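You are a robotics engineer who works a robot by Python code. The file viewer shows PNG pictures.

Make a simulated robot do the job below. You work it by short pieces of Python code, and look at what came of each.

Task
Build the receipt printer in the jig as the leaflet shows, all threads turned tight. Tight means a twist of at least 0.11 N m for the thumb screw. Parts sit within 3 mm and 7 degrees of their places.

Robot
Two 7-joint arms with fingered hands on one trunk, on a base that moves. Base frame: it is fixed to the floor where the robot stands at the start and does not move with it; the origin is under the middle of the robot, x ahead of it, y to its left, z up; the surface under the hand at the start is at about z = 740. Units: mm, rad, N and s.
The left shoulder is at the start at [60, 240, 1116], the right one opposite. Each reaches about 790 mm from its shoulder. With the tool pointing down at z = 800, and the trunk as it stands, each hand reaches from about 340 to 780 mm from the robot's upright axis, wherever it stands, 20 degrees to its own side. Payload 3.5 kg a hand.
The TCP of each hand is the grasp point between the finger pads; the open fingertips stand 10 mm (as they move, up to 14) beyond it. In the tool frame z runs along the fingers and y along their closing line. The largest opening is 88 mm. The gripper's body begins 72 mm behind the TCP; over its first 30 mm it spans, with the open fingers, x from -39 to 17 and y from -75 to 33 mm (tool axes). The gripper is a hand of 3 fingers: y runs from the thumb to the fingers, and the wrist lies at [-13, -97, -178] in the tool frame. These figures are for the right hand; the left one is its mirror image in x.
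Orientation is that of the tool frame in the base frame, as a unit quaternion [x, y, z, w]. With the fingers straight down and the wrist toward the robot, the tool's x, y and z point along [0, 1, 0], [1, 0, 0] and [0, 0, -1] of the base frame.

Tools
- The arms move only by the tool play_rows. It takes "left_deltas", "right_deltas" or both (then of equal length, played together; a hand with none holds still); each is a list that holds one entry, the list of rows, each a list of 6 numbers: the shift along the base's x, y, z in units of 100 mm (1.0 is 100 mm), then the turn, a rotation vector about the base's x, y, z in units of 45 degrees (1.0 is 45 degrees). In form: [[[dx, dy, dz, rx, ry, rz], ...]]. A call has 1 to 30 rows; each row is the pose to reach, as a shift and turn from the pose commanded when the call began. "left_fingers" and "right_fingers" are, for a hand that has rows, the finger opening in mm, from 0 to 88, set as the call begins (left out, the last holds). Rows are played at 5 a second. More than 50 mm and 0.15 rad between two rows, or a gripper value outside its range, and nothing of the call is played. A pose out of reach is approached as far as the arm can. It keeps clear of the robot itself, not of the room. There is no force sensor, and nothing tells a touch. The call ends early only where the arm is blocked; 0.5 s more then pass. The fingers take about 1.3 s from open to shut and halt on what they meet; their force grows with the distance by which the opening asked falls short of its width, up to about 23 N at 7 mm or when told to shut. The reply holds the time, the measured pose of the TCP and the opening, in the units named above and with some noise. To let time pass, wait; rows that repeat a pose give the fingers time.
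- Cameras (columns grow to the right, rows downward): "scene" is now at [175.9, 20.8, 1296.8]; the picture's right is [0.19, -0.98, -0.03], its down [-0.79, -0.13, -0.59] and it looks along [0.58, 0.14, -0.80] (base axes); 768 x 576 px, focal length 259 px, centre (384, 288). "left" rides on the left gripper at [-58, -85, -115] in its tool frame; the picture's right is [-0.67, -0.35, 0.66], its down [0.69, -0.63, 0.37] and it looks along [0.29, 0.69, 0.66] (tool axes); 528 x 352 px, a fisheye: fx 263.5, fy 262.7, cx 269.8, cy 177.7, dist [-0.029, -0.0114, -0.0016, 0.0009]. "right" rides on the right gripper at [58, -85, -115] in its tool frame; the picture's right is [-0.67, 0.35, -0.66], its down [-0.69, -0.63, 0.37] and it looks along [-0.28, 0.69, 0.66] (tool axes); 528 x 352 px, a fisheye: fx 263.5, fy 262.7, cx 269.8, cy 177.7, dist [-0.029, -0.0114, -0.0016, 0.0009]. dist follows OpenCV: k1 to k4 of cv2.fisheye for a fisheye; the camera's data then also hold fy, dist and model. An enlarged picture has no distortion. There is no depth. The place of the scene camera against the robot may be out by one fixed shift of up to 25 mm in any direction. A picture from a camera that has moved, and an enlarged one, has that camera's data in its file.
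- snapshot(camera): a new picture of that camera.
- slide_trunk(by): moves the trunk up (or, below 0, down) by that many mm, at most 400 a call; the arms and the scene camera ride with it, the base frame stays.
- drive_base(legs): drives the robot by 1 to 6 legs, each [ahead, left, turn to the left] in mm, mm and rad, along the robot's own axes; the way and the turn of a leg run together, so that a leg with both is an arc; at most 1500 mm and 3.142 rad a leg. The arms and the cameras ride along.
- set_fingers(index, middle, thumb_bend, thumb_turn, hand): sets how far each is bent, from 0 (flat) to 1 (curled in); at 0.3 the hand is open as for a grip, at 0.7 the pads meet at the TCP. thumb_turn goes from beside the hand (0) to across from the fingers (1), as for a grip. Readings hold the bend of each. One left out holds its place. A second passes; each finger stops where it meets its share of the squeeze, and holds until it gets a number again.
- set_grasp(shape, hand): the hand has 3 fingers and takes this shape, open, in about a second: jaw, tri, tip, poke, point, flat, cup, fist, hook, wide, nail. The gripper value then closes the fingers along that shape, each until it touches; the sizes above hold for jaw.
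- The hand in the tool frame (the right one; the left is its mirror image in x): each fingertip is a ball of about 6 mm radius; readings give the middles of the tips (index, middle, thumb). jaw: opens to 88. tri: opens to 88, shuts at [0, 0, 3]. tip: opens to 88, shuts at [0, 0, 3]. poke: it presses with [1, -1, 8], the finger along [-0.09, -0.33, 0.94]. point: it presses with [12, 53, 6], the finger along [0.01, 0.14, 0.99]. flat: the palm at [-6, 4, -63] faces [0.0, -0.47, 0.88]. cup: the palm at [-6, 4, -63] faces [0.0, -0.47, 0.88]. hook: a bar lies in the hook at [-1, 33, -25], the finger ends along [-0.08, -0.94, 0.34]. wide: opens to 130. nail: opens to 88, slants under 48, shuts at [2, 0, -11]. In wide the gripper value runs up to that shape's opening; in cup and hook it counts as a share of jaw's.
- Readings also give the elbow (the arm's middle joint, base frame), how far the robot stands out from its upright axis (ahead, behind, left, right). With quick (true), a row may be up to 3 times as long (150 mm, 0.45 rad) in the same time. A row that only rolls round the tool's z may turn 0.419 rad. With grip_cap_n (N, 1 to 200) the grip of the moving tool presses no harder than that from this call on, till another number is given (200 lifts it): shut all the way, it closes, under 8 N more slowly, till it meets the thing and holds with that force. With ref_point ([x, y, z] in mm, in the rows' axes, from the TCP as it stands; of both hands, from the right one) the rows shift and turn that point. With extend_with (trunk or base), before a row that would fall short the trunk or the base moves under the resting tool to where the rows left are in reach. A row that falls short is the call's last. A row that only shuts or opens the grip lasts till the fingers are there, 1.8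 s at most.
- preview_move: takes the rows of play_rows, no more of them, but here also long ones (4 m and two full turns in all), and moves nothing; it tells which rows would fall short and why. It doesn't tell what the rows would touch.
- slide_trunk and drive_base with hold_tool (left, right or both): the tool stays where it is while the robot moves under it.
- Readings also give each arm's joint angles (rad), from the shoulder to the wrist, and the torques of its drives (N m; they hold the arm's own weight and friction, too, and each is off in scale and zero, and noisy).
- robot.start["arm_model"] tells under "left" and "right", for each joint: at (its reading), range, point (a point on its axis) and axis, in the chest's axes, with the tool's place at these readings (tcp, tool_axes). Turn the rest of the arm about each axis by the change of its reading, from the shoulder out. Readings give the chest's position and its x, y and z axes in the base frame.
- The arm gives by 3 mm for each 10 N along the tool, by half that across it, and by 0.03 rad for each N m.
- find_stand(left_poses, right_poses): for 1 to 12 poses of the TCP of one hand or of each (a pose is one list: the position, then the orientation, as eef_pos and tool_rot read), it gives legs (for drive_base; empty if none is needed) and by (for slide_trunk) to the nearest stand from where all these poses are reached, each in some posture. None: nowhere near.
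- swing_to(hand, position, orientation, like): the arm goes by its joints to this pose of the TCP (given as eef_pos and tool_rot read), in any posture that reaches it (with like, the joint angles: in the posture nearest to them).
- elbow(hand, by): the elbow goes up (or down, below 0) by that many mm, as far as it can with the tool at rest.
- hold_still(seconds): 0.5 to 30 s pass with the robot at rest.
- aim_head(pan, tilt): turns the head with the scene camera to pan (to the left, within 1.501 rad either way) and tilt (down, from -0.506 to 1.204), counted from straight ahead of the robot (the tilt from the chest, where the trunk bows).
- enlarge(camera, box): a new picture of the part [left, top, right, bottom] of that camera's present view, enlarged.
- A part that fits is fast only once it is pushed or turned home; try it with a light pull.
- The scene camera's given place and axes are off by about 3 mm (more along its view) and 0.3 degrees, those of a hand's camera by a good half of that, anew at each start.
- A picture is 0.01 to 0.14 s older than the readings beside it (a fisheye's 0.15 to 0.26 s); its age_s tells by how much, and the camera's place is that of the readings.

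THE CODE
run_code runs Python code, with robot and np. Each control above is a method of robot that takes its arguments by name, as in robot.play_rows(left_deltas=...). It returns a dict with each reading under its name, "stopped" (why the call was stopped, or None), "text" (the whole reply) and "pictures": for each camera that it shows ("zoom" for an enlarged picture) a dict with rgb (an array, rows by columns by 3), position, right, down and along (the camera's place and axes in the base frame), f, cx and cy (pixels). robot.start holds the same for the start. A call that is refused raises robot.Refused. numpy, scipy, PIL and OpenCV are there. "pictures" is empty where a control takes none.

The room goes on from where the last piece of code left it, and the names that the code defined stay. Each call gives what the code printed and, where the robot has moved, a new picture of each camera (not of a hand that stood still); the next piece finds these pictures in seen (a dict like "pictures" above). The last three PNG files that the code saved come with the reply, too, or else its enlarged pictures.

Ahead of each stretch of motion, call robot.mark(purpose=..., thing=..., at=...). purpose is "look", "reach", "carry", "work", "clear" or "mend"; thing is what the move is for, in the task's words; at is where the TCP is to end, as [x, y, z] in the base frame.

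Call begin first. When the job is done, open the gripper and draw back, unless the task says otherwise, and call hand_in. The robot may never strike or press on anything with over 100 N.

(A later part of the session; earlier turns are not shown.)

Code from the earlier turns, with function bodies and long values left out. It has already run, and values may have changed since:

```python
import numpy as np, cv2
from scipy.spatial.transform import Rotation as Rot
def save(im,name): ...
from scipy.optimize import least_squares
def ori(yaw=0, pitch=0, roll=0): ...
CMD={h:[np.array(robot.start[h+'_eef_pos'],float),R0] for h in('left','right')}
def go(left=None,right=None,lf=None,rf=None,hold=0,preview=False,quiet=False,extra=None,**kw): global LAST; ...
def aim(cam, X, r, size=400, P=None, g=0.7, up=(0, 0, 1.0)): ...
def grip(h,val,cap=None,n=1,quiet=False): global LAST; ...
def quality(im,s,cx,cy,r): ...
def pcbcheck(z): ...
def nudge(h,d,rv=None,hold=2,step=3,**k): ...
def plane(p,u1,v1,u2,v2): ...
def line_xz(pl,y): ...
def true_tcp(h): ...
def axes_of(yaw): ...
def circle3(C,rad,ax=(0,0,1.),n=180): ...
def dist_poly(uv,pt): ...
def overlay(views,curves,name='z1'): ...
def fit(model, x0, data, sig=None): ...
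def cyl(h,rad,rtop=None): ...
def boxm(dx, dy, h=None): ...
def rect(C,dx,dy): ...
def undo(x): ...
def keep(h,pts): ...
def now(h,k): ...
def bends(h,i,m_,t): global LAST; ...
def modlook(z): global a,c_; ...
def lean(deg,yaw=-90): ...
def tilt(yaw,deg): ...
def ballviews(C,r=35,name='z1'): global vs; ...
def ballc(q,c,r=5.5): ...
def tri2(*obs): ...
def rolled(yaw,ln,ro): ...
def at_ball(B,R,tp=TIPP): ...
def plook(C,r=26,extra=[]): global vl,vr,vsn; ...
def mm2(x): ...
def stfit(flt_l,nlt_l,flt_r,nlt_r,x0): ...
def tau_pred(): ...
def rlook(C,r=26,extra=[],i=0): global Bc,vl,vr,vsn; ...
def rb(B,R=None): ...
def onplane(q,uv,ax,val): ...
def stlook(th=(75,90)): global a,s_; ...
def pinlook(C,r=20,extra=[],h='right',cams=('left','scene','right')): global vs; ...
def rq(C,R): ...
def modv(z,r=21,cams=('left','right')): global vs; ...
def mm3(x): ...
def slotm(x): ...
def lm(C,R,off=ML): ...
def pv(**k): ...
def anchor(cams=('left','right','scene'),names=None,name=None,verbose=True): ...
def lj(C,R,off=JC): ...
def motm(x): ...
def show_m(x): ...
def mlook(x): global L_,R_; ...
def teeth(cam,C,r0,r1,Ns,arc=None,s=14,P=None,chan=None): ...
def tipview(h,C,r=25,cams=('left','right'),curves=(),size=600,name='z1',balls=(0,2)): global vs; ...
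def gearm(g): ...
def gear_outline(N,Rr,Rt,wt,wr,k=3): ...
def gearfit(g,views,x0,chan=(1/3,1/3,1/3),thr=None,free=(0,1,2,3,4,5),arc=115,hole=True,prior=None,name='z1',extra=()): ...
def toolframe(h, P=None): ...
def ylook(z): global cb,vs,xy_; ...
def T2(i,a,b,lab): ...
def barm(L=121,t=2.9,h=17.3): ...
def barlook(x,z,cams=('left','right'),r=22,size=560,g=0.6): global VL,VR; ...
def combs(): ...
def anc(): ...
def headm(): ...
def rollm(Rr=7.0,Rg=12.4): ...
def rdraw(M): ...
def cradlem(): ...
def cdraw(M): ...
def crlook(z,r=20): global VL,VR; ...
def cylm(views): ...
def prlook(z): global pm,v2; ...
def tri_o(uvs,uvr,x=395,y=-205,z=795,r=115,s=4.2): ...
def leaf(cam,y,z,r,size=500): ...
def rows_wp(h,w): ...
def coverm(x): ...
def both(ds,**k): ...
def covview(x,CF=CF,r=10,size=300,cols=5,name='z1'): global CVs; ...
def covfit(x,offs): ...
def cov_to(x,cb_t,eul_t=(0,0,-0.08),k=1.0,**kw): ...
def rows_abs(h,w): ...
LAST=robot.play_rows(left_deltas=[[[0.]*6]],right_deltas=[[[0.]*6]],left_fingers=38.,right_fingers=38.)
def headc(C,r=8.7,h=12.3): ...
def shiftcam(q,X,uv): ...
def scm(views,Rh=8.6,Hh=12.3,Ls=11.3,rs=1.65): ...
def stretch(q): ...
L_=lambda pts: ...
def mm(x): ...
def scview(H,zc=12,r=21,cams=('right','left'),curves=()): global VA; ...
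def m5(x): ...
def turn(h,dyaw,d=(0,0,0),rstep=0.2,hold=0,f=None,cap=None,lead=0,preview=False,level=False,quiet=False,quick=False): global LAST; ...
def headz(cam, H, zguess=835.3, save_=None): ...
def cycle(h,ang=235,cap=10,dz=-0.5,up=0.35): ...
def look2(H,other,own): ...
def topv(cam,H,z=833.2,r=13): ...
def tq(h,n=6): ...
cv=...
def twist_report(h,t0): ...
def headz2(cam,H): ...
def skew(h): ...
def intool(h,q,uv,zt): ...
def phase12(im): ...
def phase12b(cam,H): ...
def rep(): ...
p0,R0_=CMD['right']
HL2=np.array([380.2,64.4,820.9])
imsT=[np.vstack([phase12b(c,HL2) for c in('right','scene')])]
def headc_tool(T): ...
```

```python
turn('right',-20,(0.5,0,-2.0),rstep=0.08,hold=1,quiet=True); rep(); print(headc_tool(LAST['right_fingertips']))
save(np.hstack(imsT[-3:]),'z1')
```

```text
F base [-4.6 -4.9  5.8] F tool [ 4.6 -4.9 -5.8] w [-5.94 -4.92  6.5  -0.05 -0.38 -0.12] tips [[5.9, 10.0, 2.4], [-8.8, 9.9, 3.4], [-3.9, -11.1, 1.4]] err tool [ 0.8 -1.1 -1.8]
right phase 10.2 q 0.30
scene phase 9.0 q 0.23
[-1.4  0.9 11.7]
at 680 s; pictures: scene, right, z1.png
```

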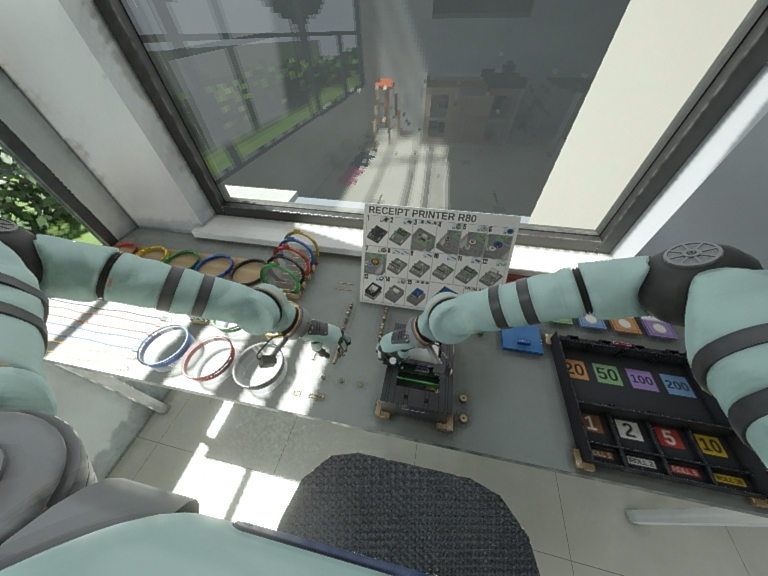

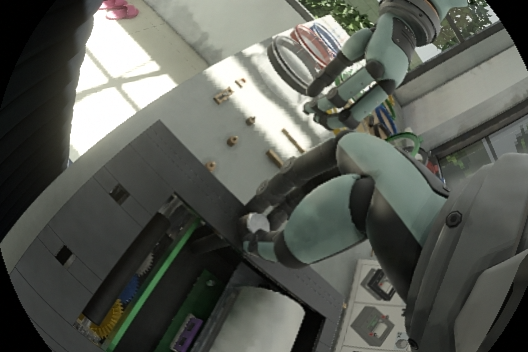

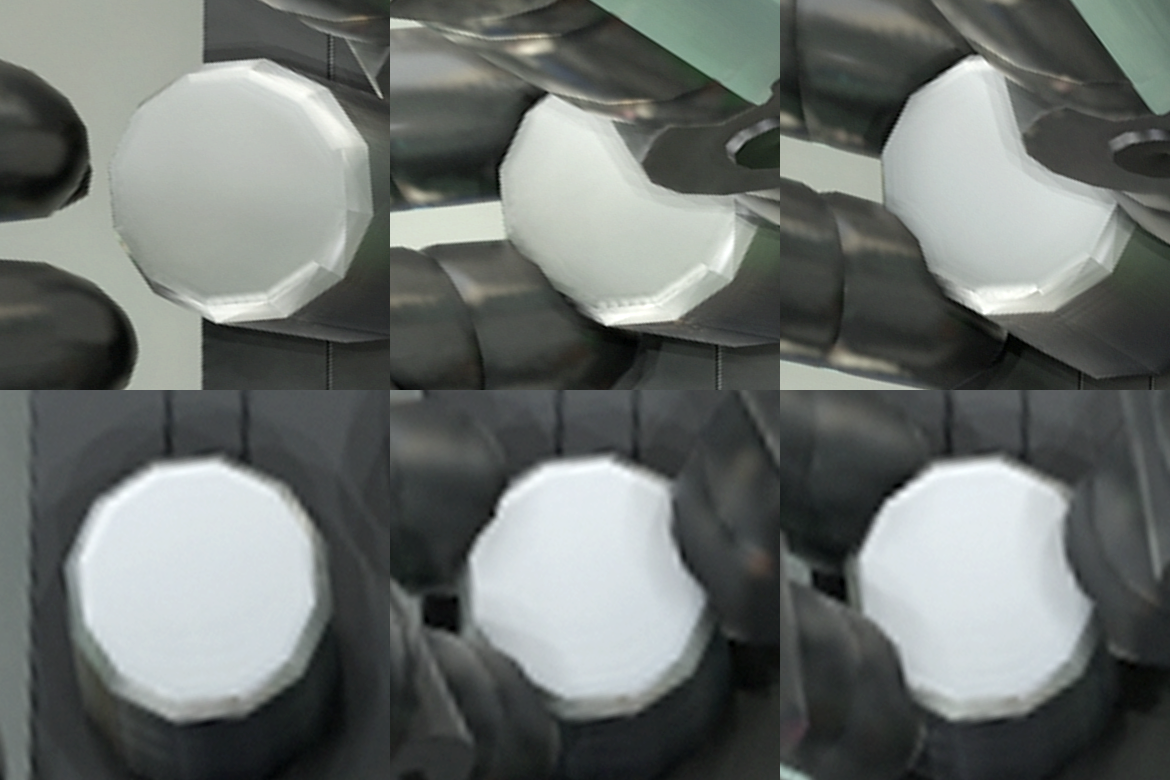

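```python
turn('right',-13,(2.0,0,-1.0),rstep=0.06,hold=1,quiet=True); rep(); print(headc_tool(LAST['right_fingertips']))
save(np.hstack(imsT[-3:]),'z1')
```

```text
F base [-7.1 -6.   6.4] F tool [ 5.6 -7.4 -6.4] w [-6.66 -3.89  6.62 -0.59  0.19  0.19] tips [[5.9, 10.0, 2.4], [-8.9, 8.8, 1.6], [-1.4, -11.3, 2.4]] err tool [ 2.1 -1.2 -2.7]
right phase 22.7 q 0.24
scene phase 22.7 q 0.13
[-0.8  0.7 11.4]
at 682 s; pictures: scene, right, z1.png
```

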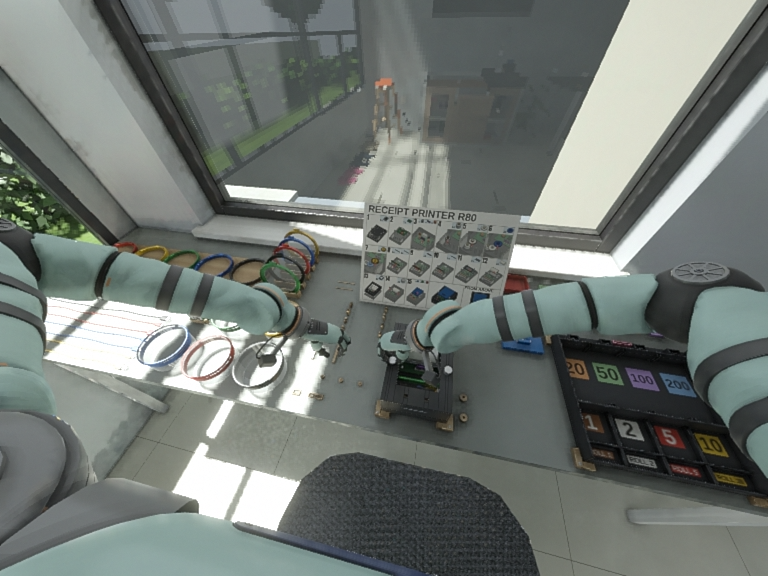

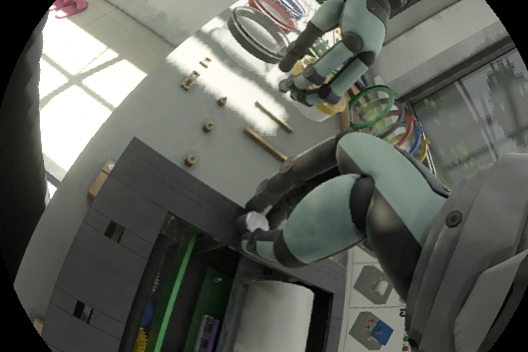

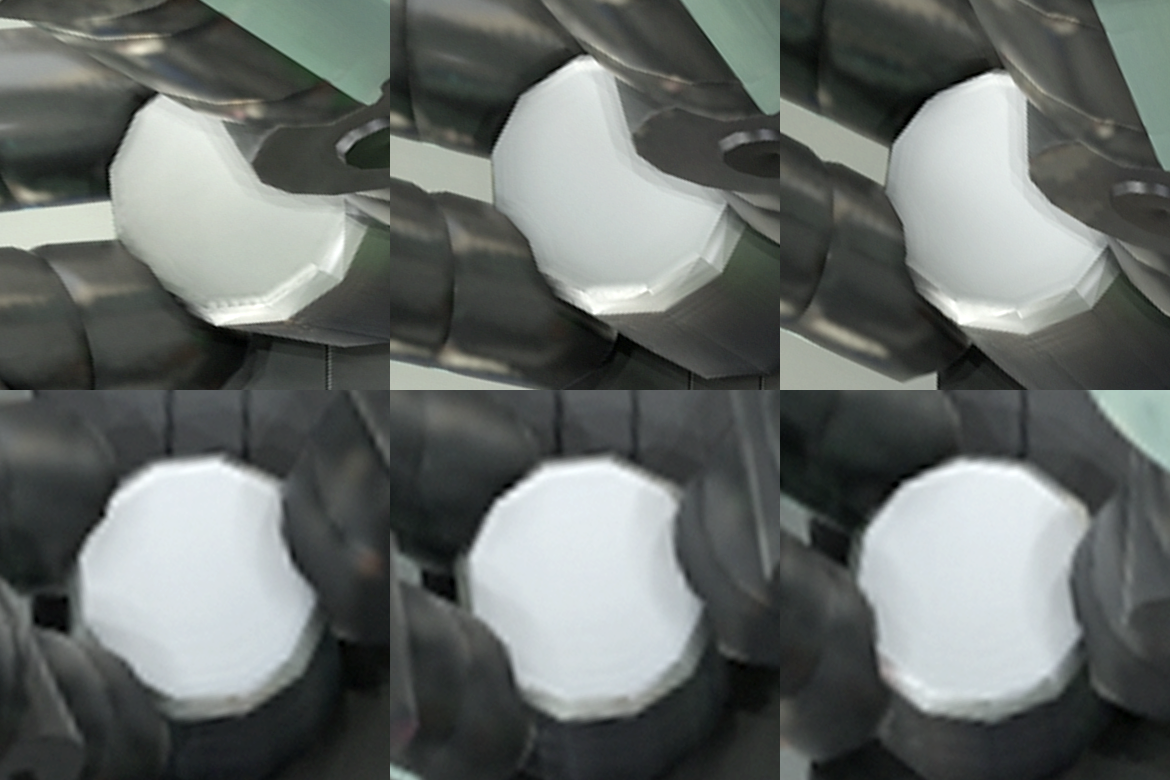

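```python
def step(dy,push=0,dz=0,yfix=0):
    Rn=Rot.from_euler('z',dy,degrees=True)*CMD['right'][1]; d=Rn.apply([-push,yfix,0.]); d[2]=dz
    turn('right',dy,d,rstep=0.07,hold=1,quiet=True); rep(); print(headc_tool(LAST['right_fingertips']),LAST['right_joint torques'])
step(-14,push=0.8,yfix=-1.0)
save(np.hstack(imsT[-3:]),'z1')
```

```text
F base [  2.6 -11.5   7.1] F tool [-7.5 -9.1 -7.1] w [  5.89 -11.69   6.8    0.01   0.85   0.59] tips [[-0.4, 11.0, 2.9], [-9.1, 1.3, -0.9], [1.2, -9.9, 2.9]] err tool [-1.3 -2.2 -1.8]
right phase 26.9 q 0.31
scene phase 28.1 q 0.18
[ 1.1  0.9 10.2] [11.72, -3.5, 5.99, 3.08, 0.24, 1.87, 0.13]
at 683 s; pictures: scene, right, z1.png
```

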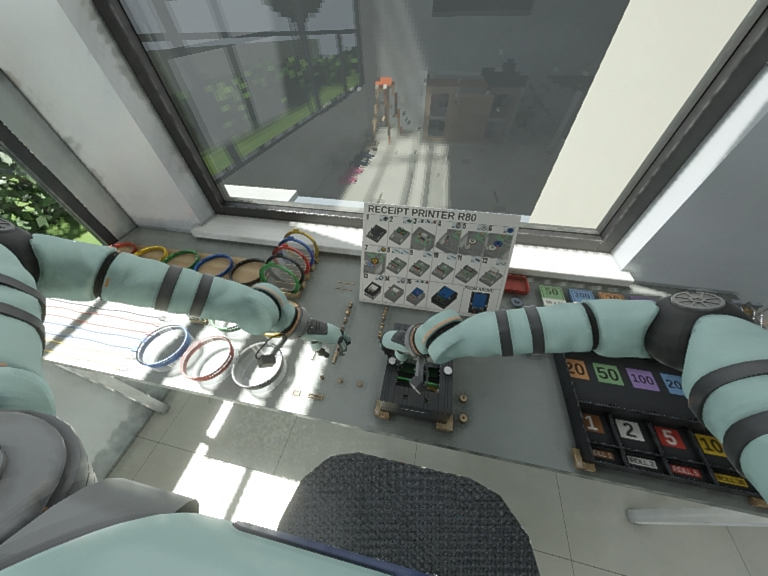

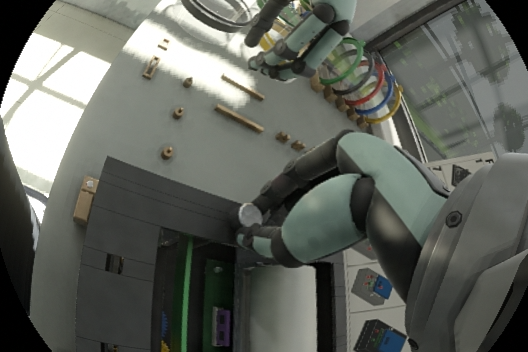

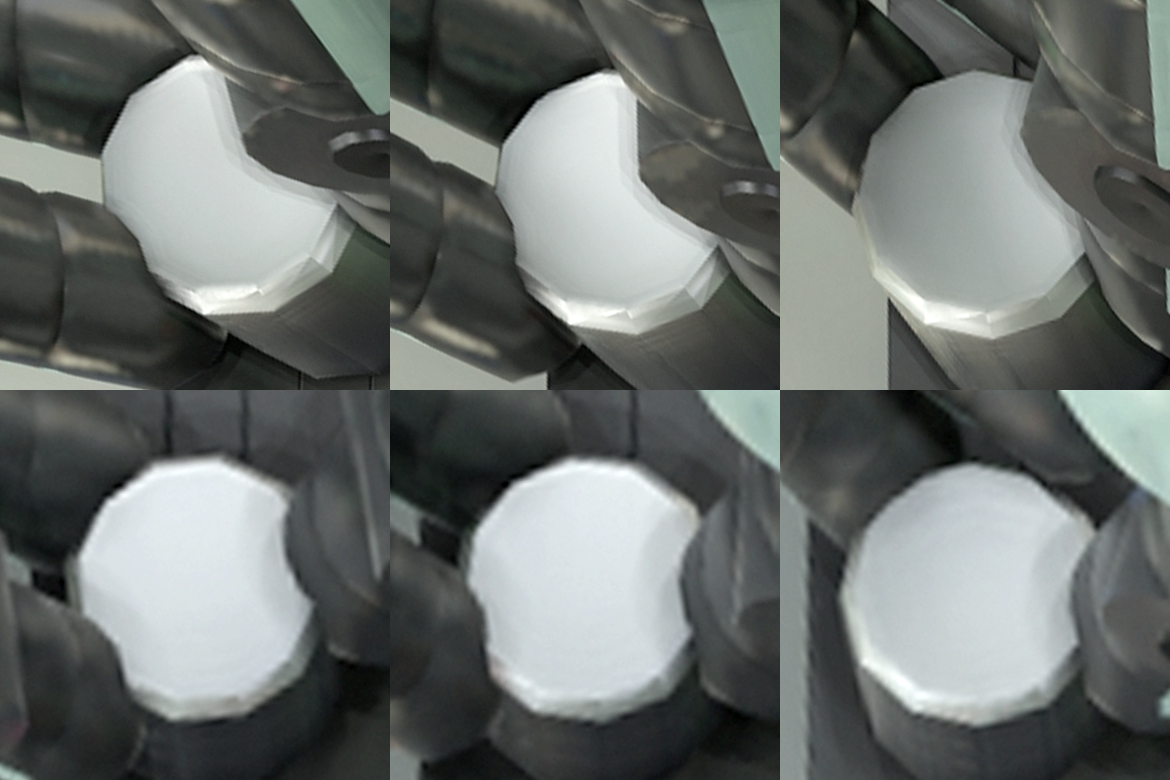

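```python
robot.mark(purpose='clear',thing='thumb screw',at=[380,62,856])
p0,R0_=CMD['right']
go(right=[(np.array([380.5,62.5,833.5]),None)],n=1,hold=1,rf=30,quiet=True)
HR2=np.array([380.1,-61.5,820.9])
pT,RT=at_ball([HR2[0],HR2[1],830.5],ori(112),np.array([-1.2,0.5,3.3])); print(pT)
w=[(np.array([380.5,62.5,860]),ori(68)),(pT+[0,6,26],RT),(pT+[0,0,14],RT)]
if pv(right=w,step=30,blend=10):
    robot.mark(purpose='reach',thing='thumb screw',at=pT.tolist())
    go(right=w,step=30,blend=10,hold=2)
    anchor(cams=('scene',),names=['nailBR','nailFL','nailFR','nailBL'])
    tipview('right',HR2+[0,0,18],36,('scene','right'),headc(HR2+[0,0,12.3]),700,'z2',(0,1,2))
    save(np.hstack([phase12b('scene',HL2),phase12b('scene',HR2),phase12b('right',HR2)]),'z1')
```

```text
[379.17468267 -62.41311984 833.8       ]
every row is in reach
right t 686.8 pos [379.7 -62.4 848.6] err [0.5 0.  0.8] rot err [0.07 0.25 0.15] open 31.7 tips [[5.3, 20.8, 3.0], [-8.9, 20.9, 3.6], [0.7, -20.8, 2.6]]
scene anchors ['nailFL', 'nailFR'] corr [-0.    0.08  0.1 ] [-0.1  0.   0.2] res [0.01 0.01]
true tcp [379.7 -62.4 848.6] tips [[366.9, -45.1, 845.7], [380.0, -39.7, 845.0], [386.9, -81.9, 845.9]]
scene phase 27.0 q 0.32
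scene phase 26.1 q 0.29
right phase 25.8 q 0.45
at 687 s; pictures: scene, right, z2.png, z1.png
```

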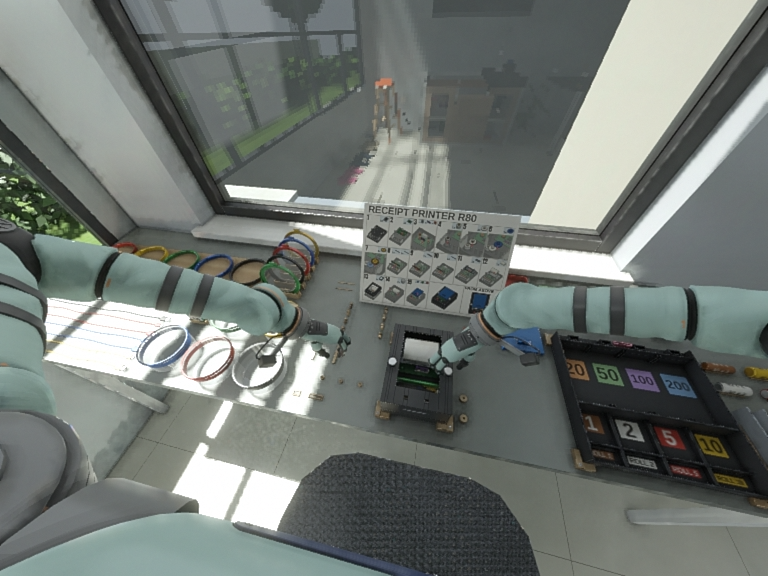

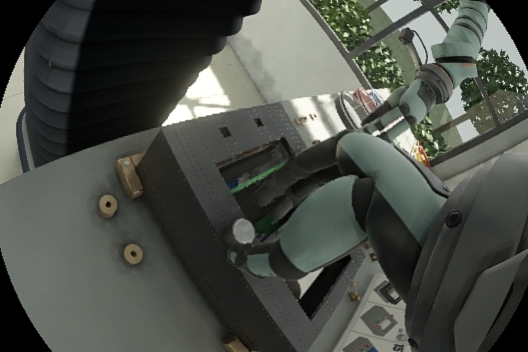

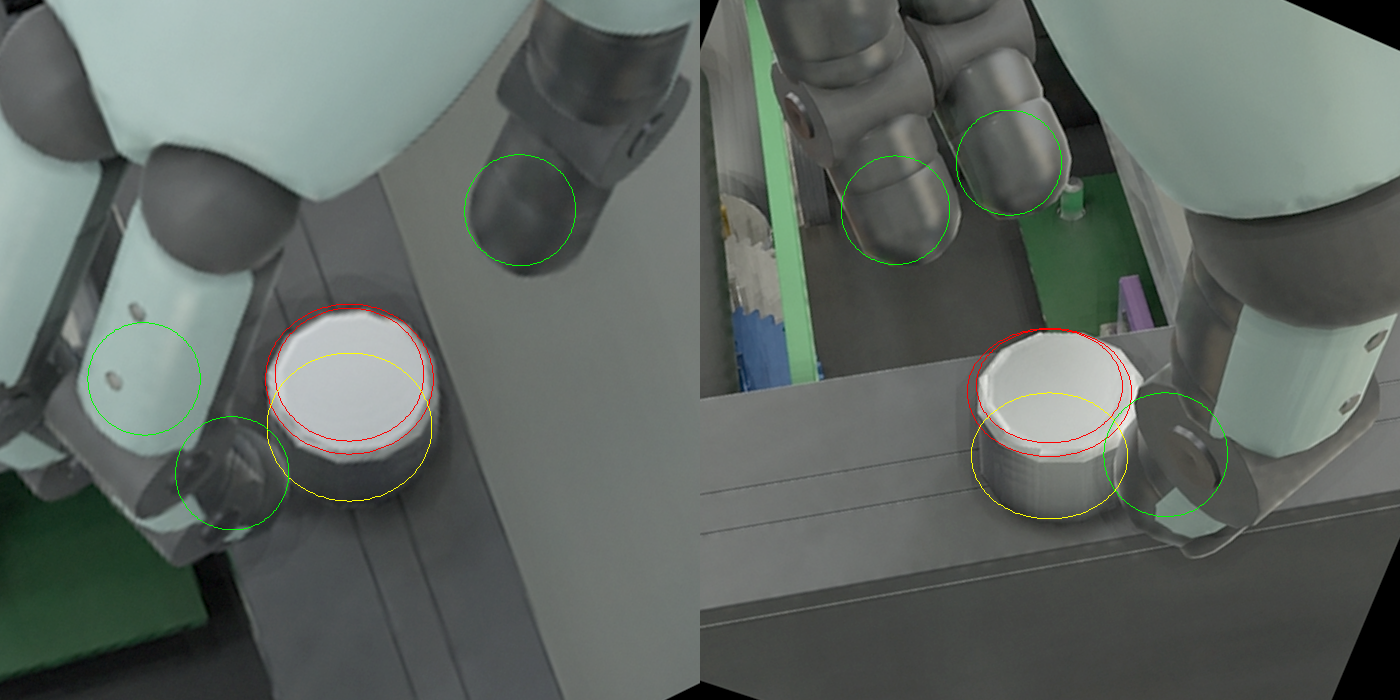

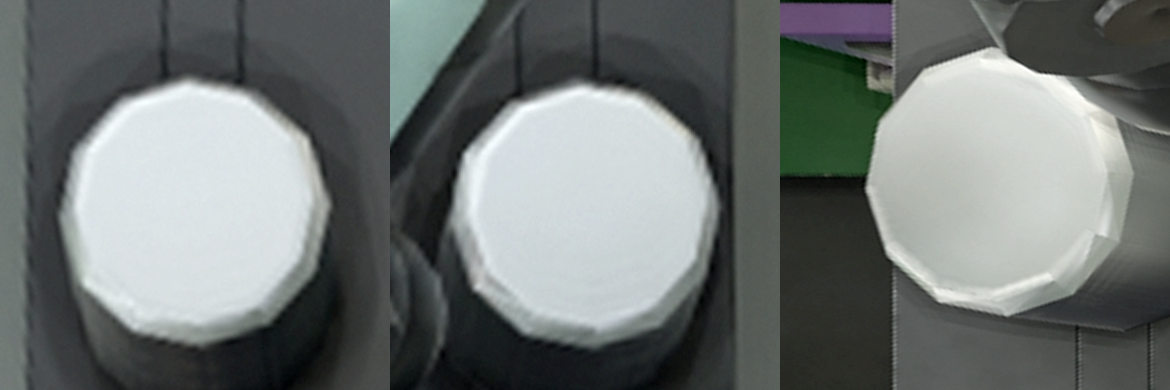

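```python
HL2_=HL2.copy(); HL2=np.array([379.4,-61.5,820.9])   # rep() now watches the right screw
go(right=[(CMD['right'][0]+[-0.4,0.2,-7],None),(CMD['right'][0]+[-0.4,0.2,-13.8],None)],step=8,blend=2,hold=1)
t0R=LAST['right_joint torques']; imsT=[np.vstack([phase12b(c,HL2) for c in('right','scene')])]
robot.mark(purpose='work',thing='thumb screw',at=[379,-62,833])
grip('right',0,cap=21,n=3,quiet=True); rep(); cc=headc_tool(LAST['right_fingertips']); print(cc)
if -3<cc[0]<0.8:
    turn('right',-20,(0.3,0,-2.0),rstep=0.08,hold=1,quiet=True); rep(); print(headc_tool(LAST['right_fingertips']))
save(np.hstack(imsT[-3:]),'z1')
```

```text
right t 687.9 pos [378.6 -61.5 835.1] err [-0.2  0.7  1.1] rot err [0.07 0.25 0.01] open 31.7 tips [[5.3, 20.8, 3.0], [-8.9, 20.9, 3.6], [0.7, -20.8, 2.6]]
right phase 26.1 q 0.48
scene phase 26.2 q 0.28
  F base [ 0.6 -1.8  0.4] F tool [ 0.1 -1.9 -0.4] w [-1.53 -2.61  1.45 -0.2  -0.54 -0.49] tips [[5.1, 11.6, 2.9], [-10.4, 9.2, 2.8], [0.4, -11.6, 3.1]] err tool [-0.8 -0.7 -0. ]
right phase 27.6 q 0.24
scene phase 28.0 q 0.16
[-1.2  1.1 12.2]
  F base [-3.5 -2.7  5.3] F tool [ 3.6 -2.6 -5.3] w [-3.56 -1.67  5.38 -0.26 -0.08  0.01] tips [[4.7, 8.8, 2.2], [-9.0, 10.1, 3.2], [-3.2, -13.1, 1.8]] err tool [ 2.4 -0.6 -2.5]
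right phase 25.6 q 0.18
scene phase 26.4 q 0.22
[-3.1 -0.4 12.1]
at 691 s; pictures: scene, right, z1.png
```

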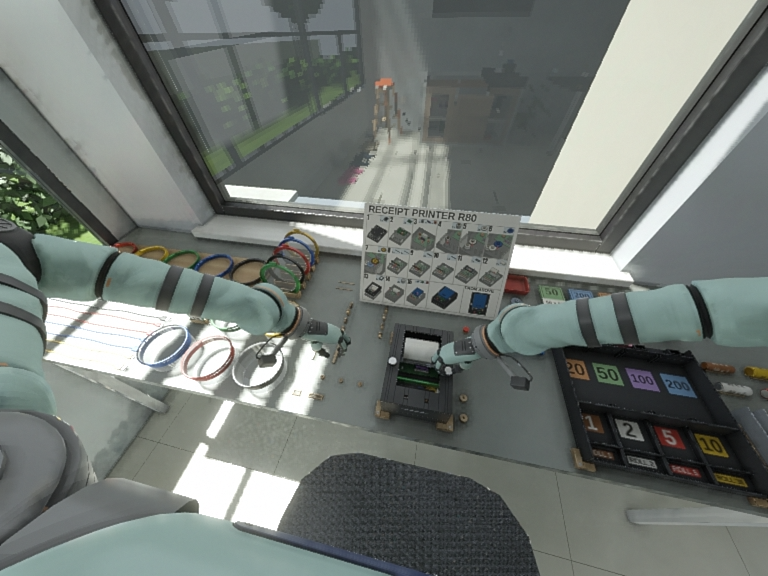

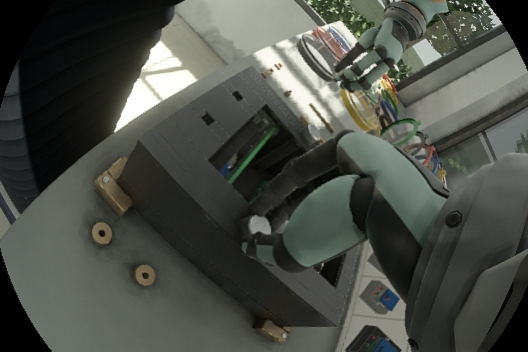

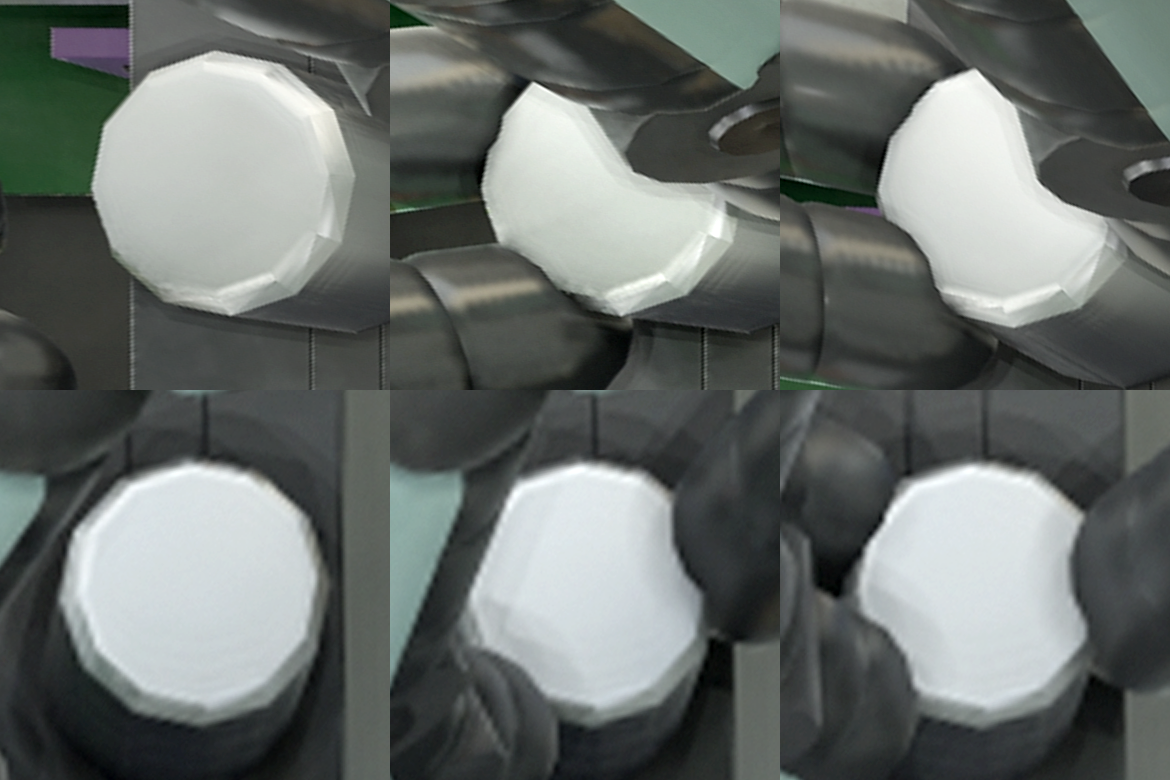

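```python
step(-10,push=2.6,dz=-1.0)
save(np.hstack(imsT[-3:]),'z1')
```

```text
F base [-6.9 -3.1  8.4] F tool [ 6.4 -4.  -8.4] w [-9.14  0.75  9.02 -1.02 -0.82 -0.55] tips [[4.8, 9.9, 1.8], [-8.7, 9.2, 2.6], [-1.2, -13.1, 1.1]] err tool [ 3.6 -0.6 -2.7]
right phase 0.1 q 0.29
scene phase 0.8 q 0.22
[-1.4 -0.4 12.1] [12.74, 4.94, 5.13, -2.86, -0.32, 0.3, -0.33]
at 693 s; pictures: scene, right, z1.png
```

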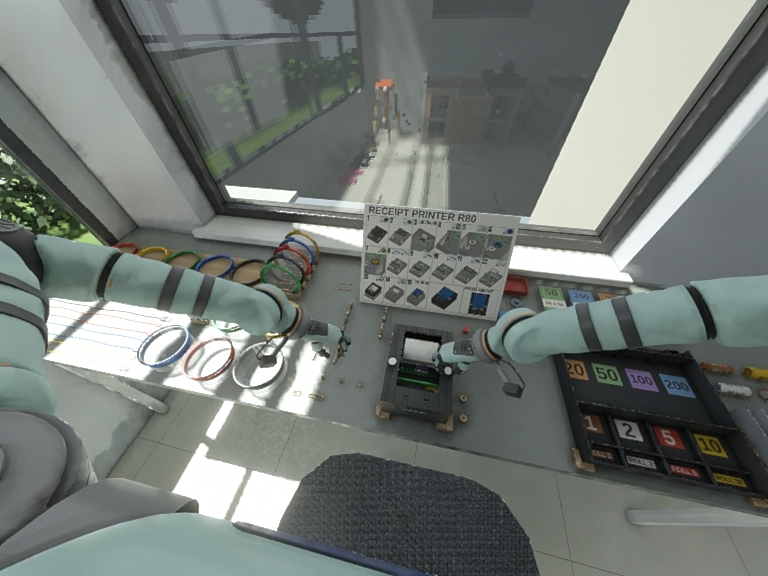

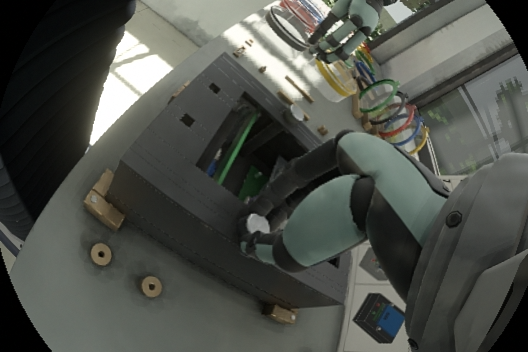

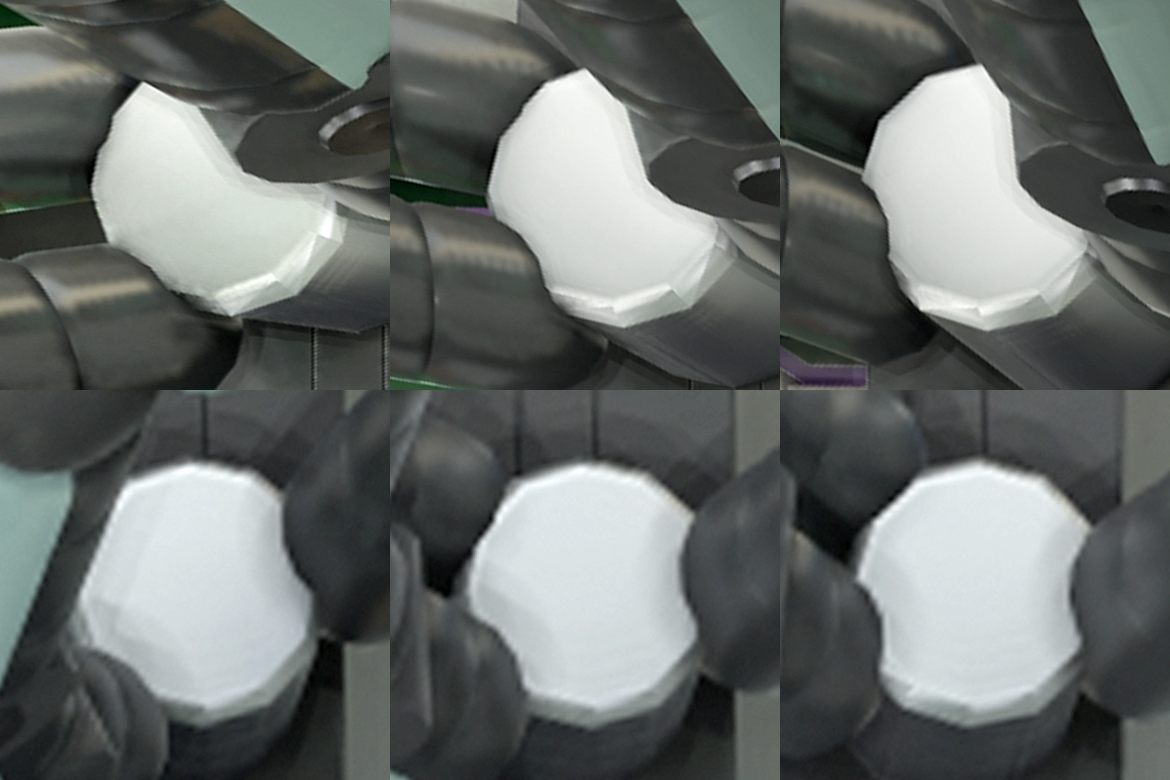

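```python
print(LAST['right_bend'])
turn('right',-13,(0,-0.6,1.2),rstep=0.07,hold=1,f=0,cap=200,quiet=True); rep(); print(headc_tool(LAST['right_fingertips']),LAST['right_bend'])
save(np.hstack(imsT[-3:]),'z1')
```

```text
[0.68, 0.67, 0.64, 1.0]
  F base [-0.  -6.9  4.9] F tool [-2.5 -6.4 -4.9] w [ 4.67 -3.08  4.65 -0.99  1.36  0.69] tips [[11.2, 8.4, 2.0], [-9.3, 7.3, 2.1], [0.4, -12.2, 2.5]] err tool [ 0.1 -0.7 -0.8]
right phase 7.1 q 0.36
scene phase 6.0 q 0.19
[ 1.3  0.8 12.4] [0.69, 0.7, 0.63, 1.0]
at 694 s; pictures: scene, right, z1.png
```

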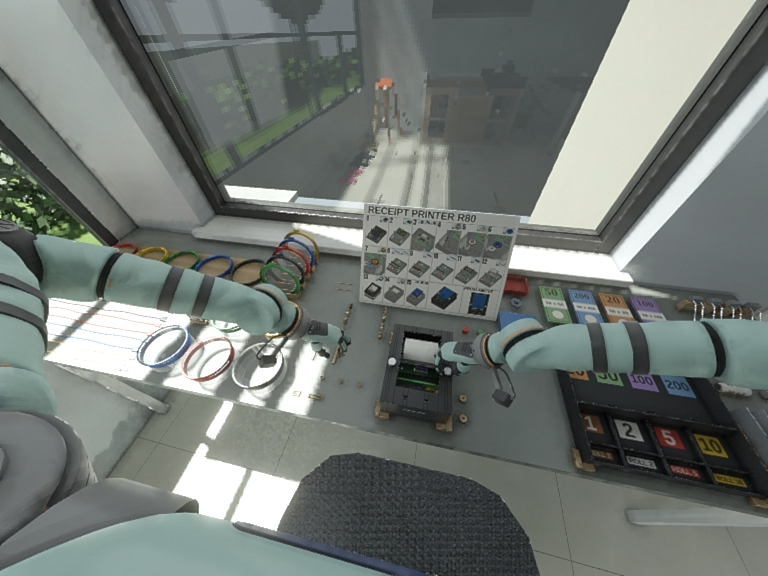

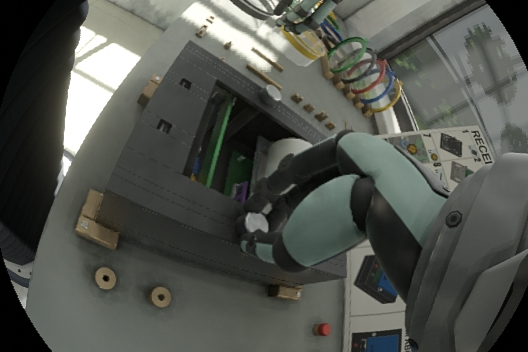

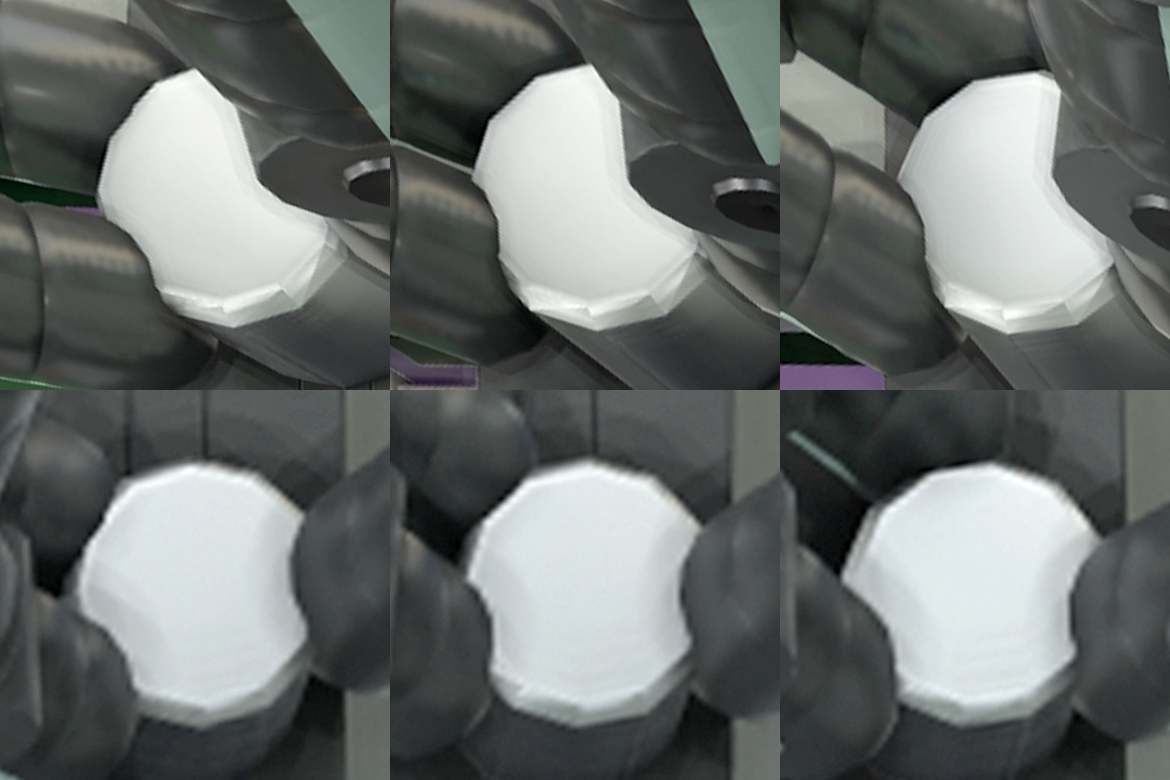

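```python
robot.mark(purpose='clear',thing='thumb screw',at=[379,-64,860])
go(right=[(np.array([378.6,-63,834.]),None)],n=1,hold=1,rf=32,quiet=True,extra=dict(grip_cap_n=8))
w=[(np.array([379,-64,862]),ori(65)),(np.array([470,-215,850.]),ori(22)),(np.array([520,-268,815.]),ori(0))]
if pv(right=w,step=38,blend=18):
    robot.mark(purpose='reach',thing='lid',at=[540,-270,765])
    go(right=w,step=38,blend=18,hold=2,rf=26); print(LAST['right_joint angles'])
    anchor(cams=('scene','left','right'),names=['nailBR','nailFL','nailFR','nailBL'])
    VA=[aim(c,[570,-268,750],85,780) for c in('right','scene')]
    save(np.hstack([q['rgb'] for q in VA]),'z1')
    VB=[aim('scene',[391,0,815],115,780,g=0.6),aim('left',[391,0,815],115,780,g=0.6)]; overlay(VB,cv,'z2')
```

```text
every row is in reach
right t 698.1 pos [ 519.2 -271.1  816.6] err [-0.8 -3.1  1.6] rot err [-0.08 -0.08  0.16] open 25.6 tips [[5.0, 18.3, 3.4], [-8.6, 18.4, 3.4], [-0.4, -18.6, 2.8]]
[0.96, 1.096, -1.351, 1.723, 0.796, -0.951, 1.555]
scene anchors ['nailFL', 'nailFR'] corr [-0.02  0.08  0.01] [-0.1  0.1  0.3] res [0.01 0.01]
left anchors []
right anchors ['nailBR'] corr [-0.29 -0.74 -0.92] [ 0.5 -0.6  0.3] res [0.02]
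at 698 s; pictures: scene, right, z1.png, z2.png
```

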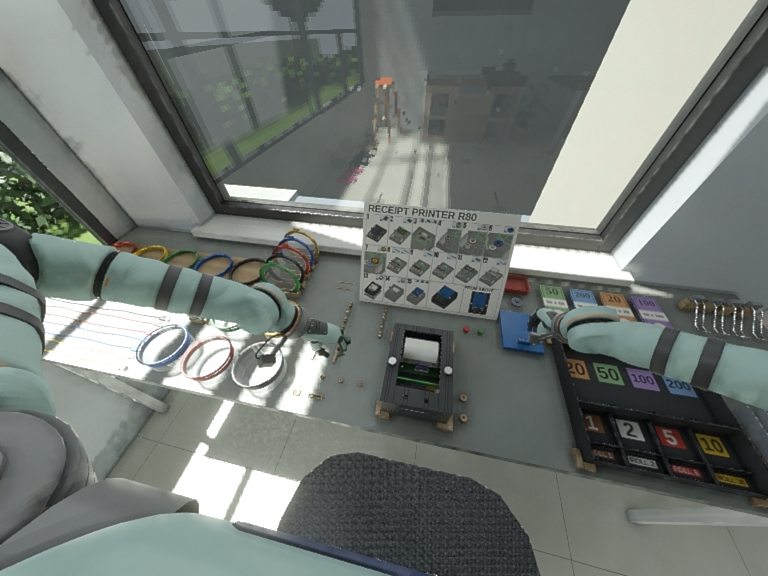

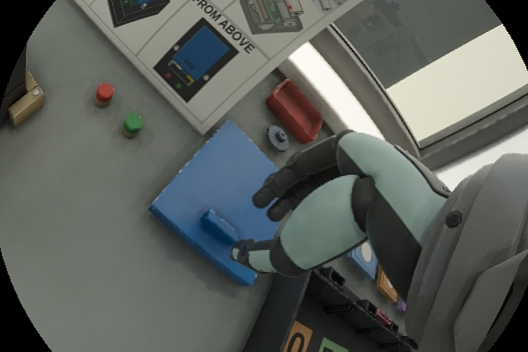

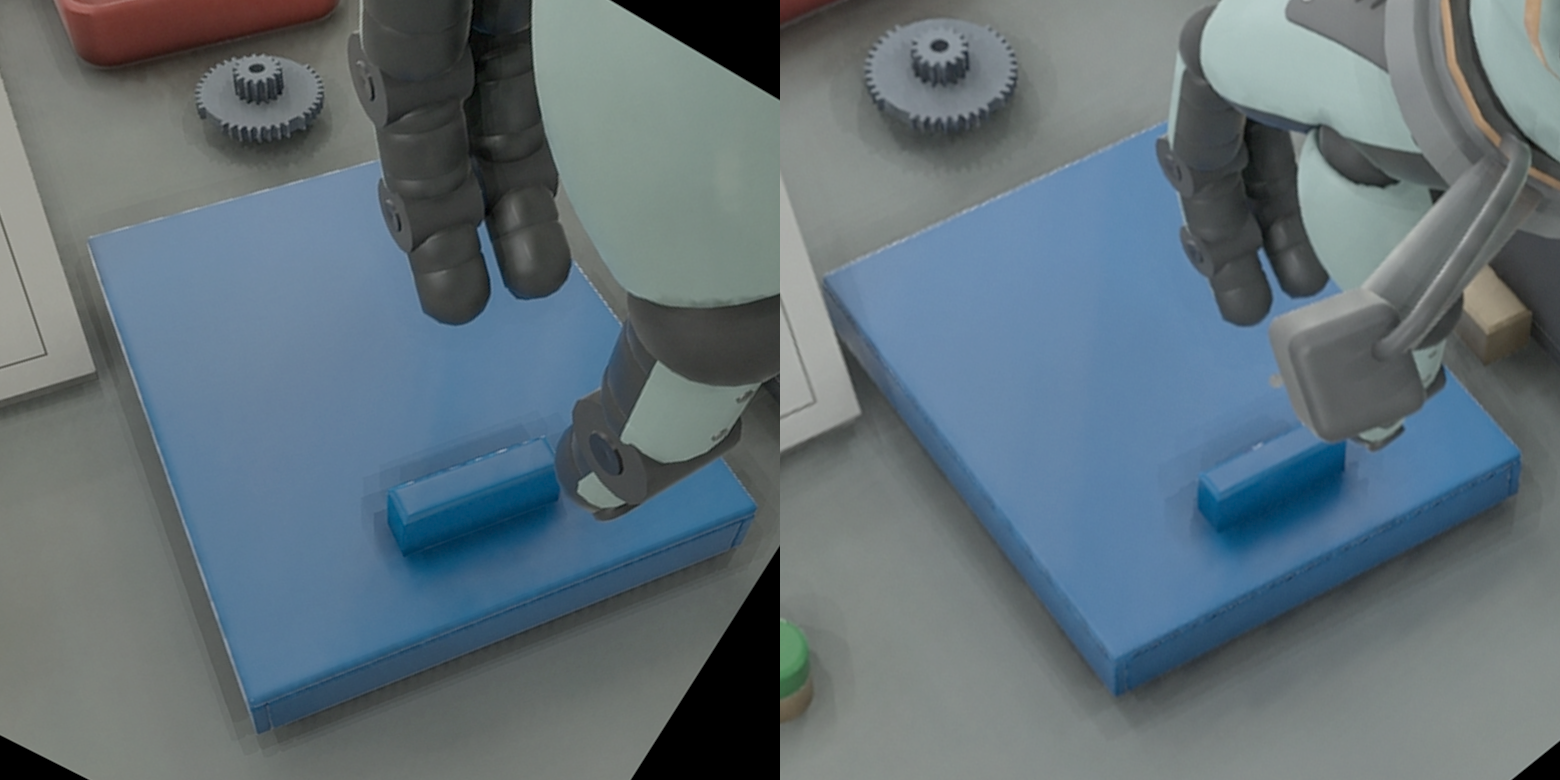

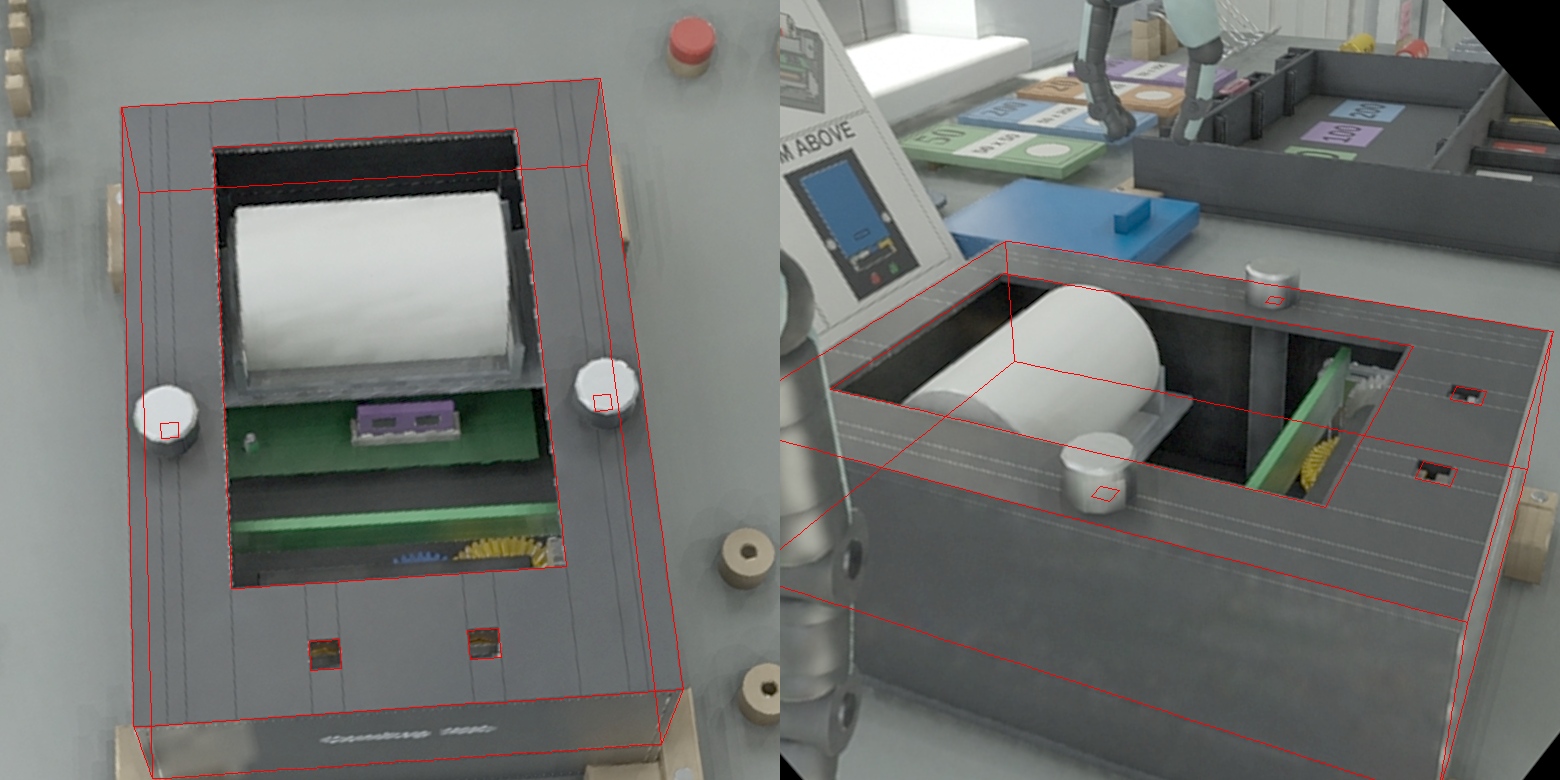

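```python
VC3=[aim('left',[560,-268,752],75,1000),aim('right',[516,-222,748],18,500),aim('right',[535,-270,757],26,500)]
save(np.hstack([VC3[0]['rgb'],np.vstack([VC3[1]['rgb'],VC3[2]['rgb']])]),'z1')
X=[602.5+0.57*35,-145,775]
save(np.hstack([aim('right',[602.5+0.57*35,-150,777],42,780)['rgb'],aim('right',[602.5+0.57*35,-52,777],48,780)['rgb']]),'z2')
save(np.hstack([aim('scene',[602.5+0.57*60,25,795],48,780)['rgb'],aim('right',[602.5+0.57*60,25,795],48,780)['rgb']]),'z3')
```

```text
at 698 s; pictures: z1.png, z2.png, z3.png
```

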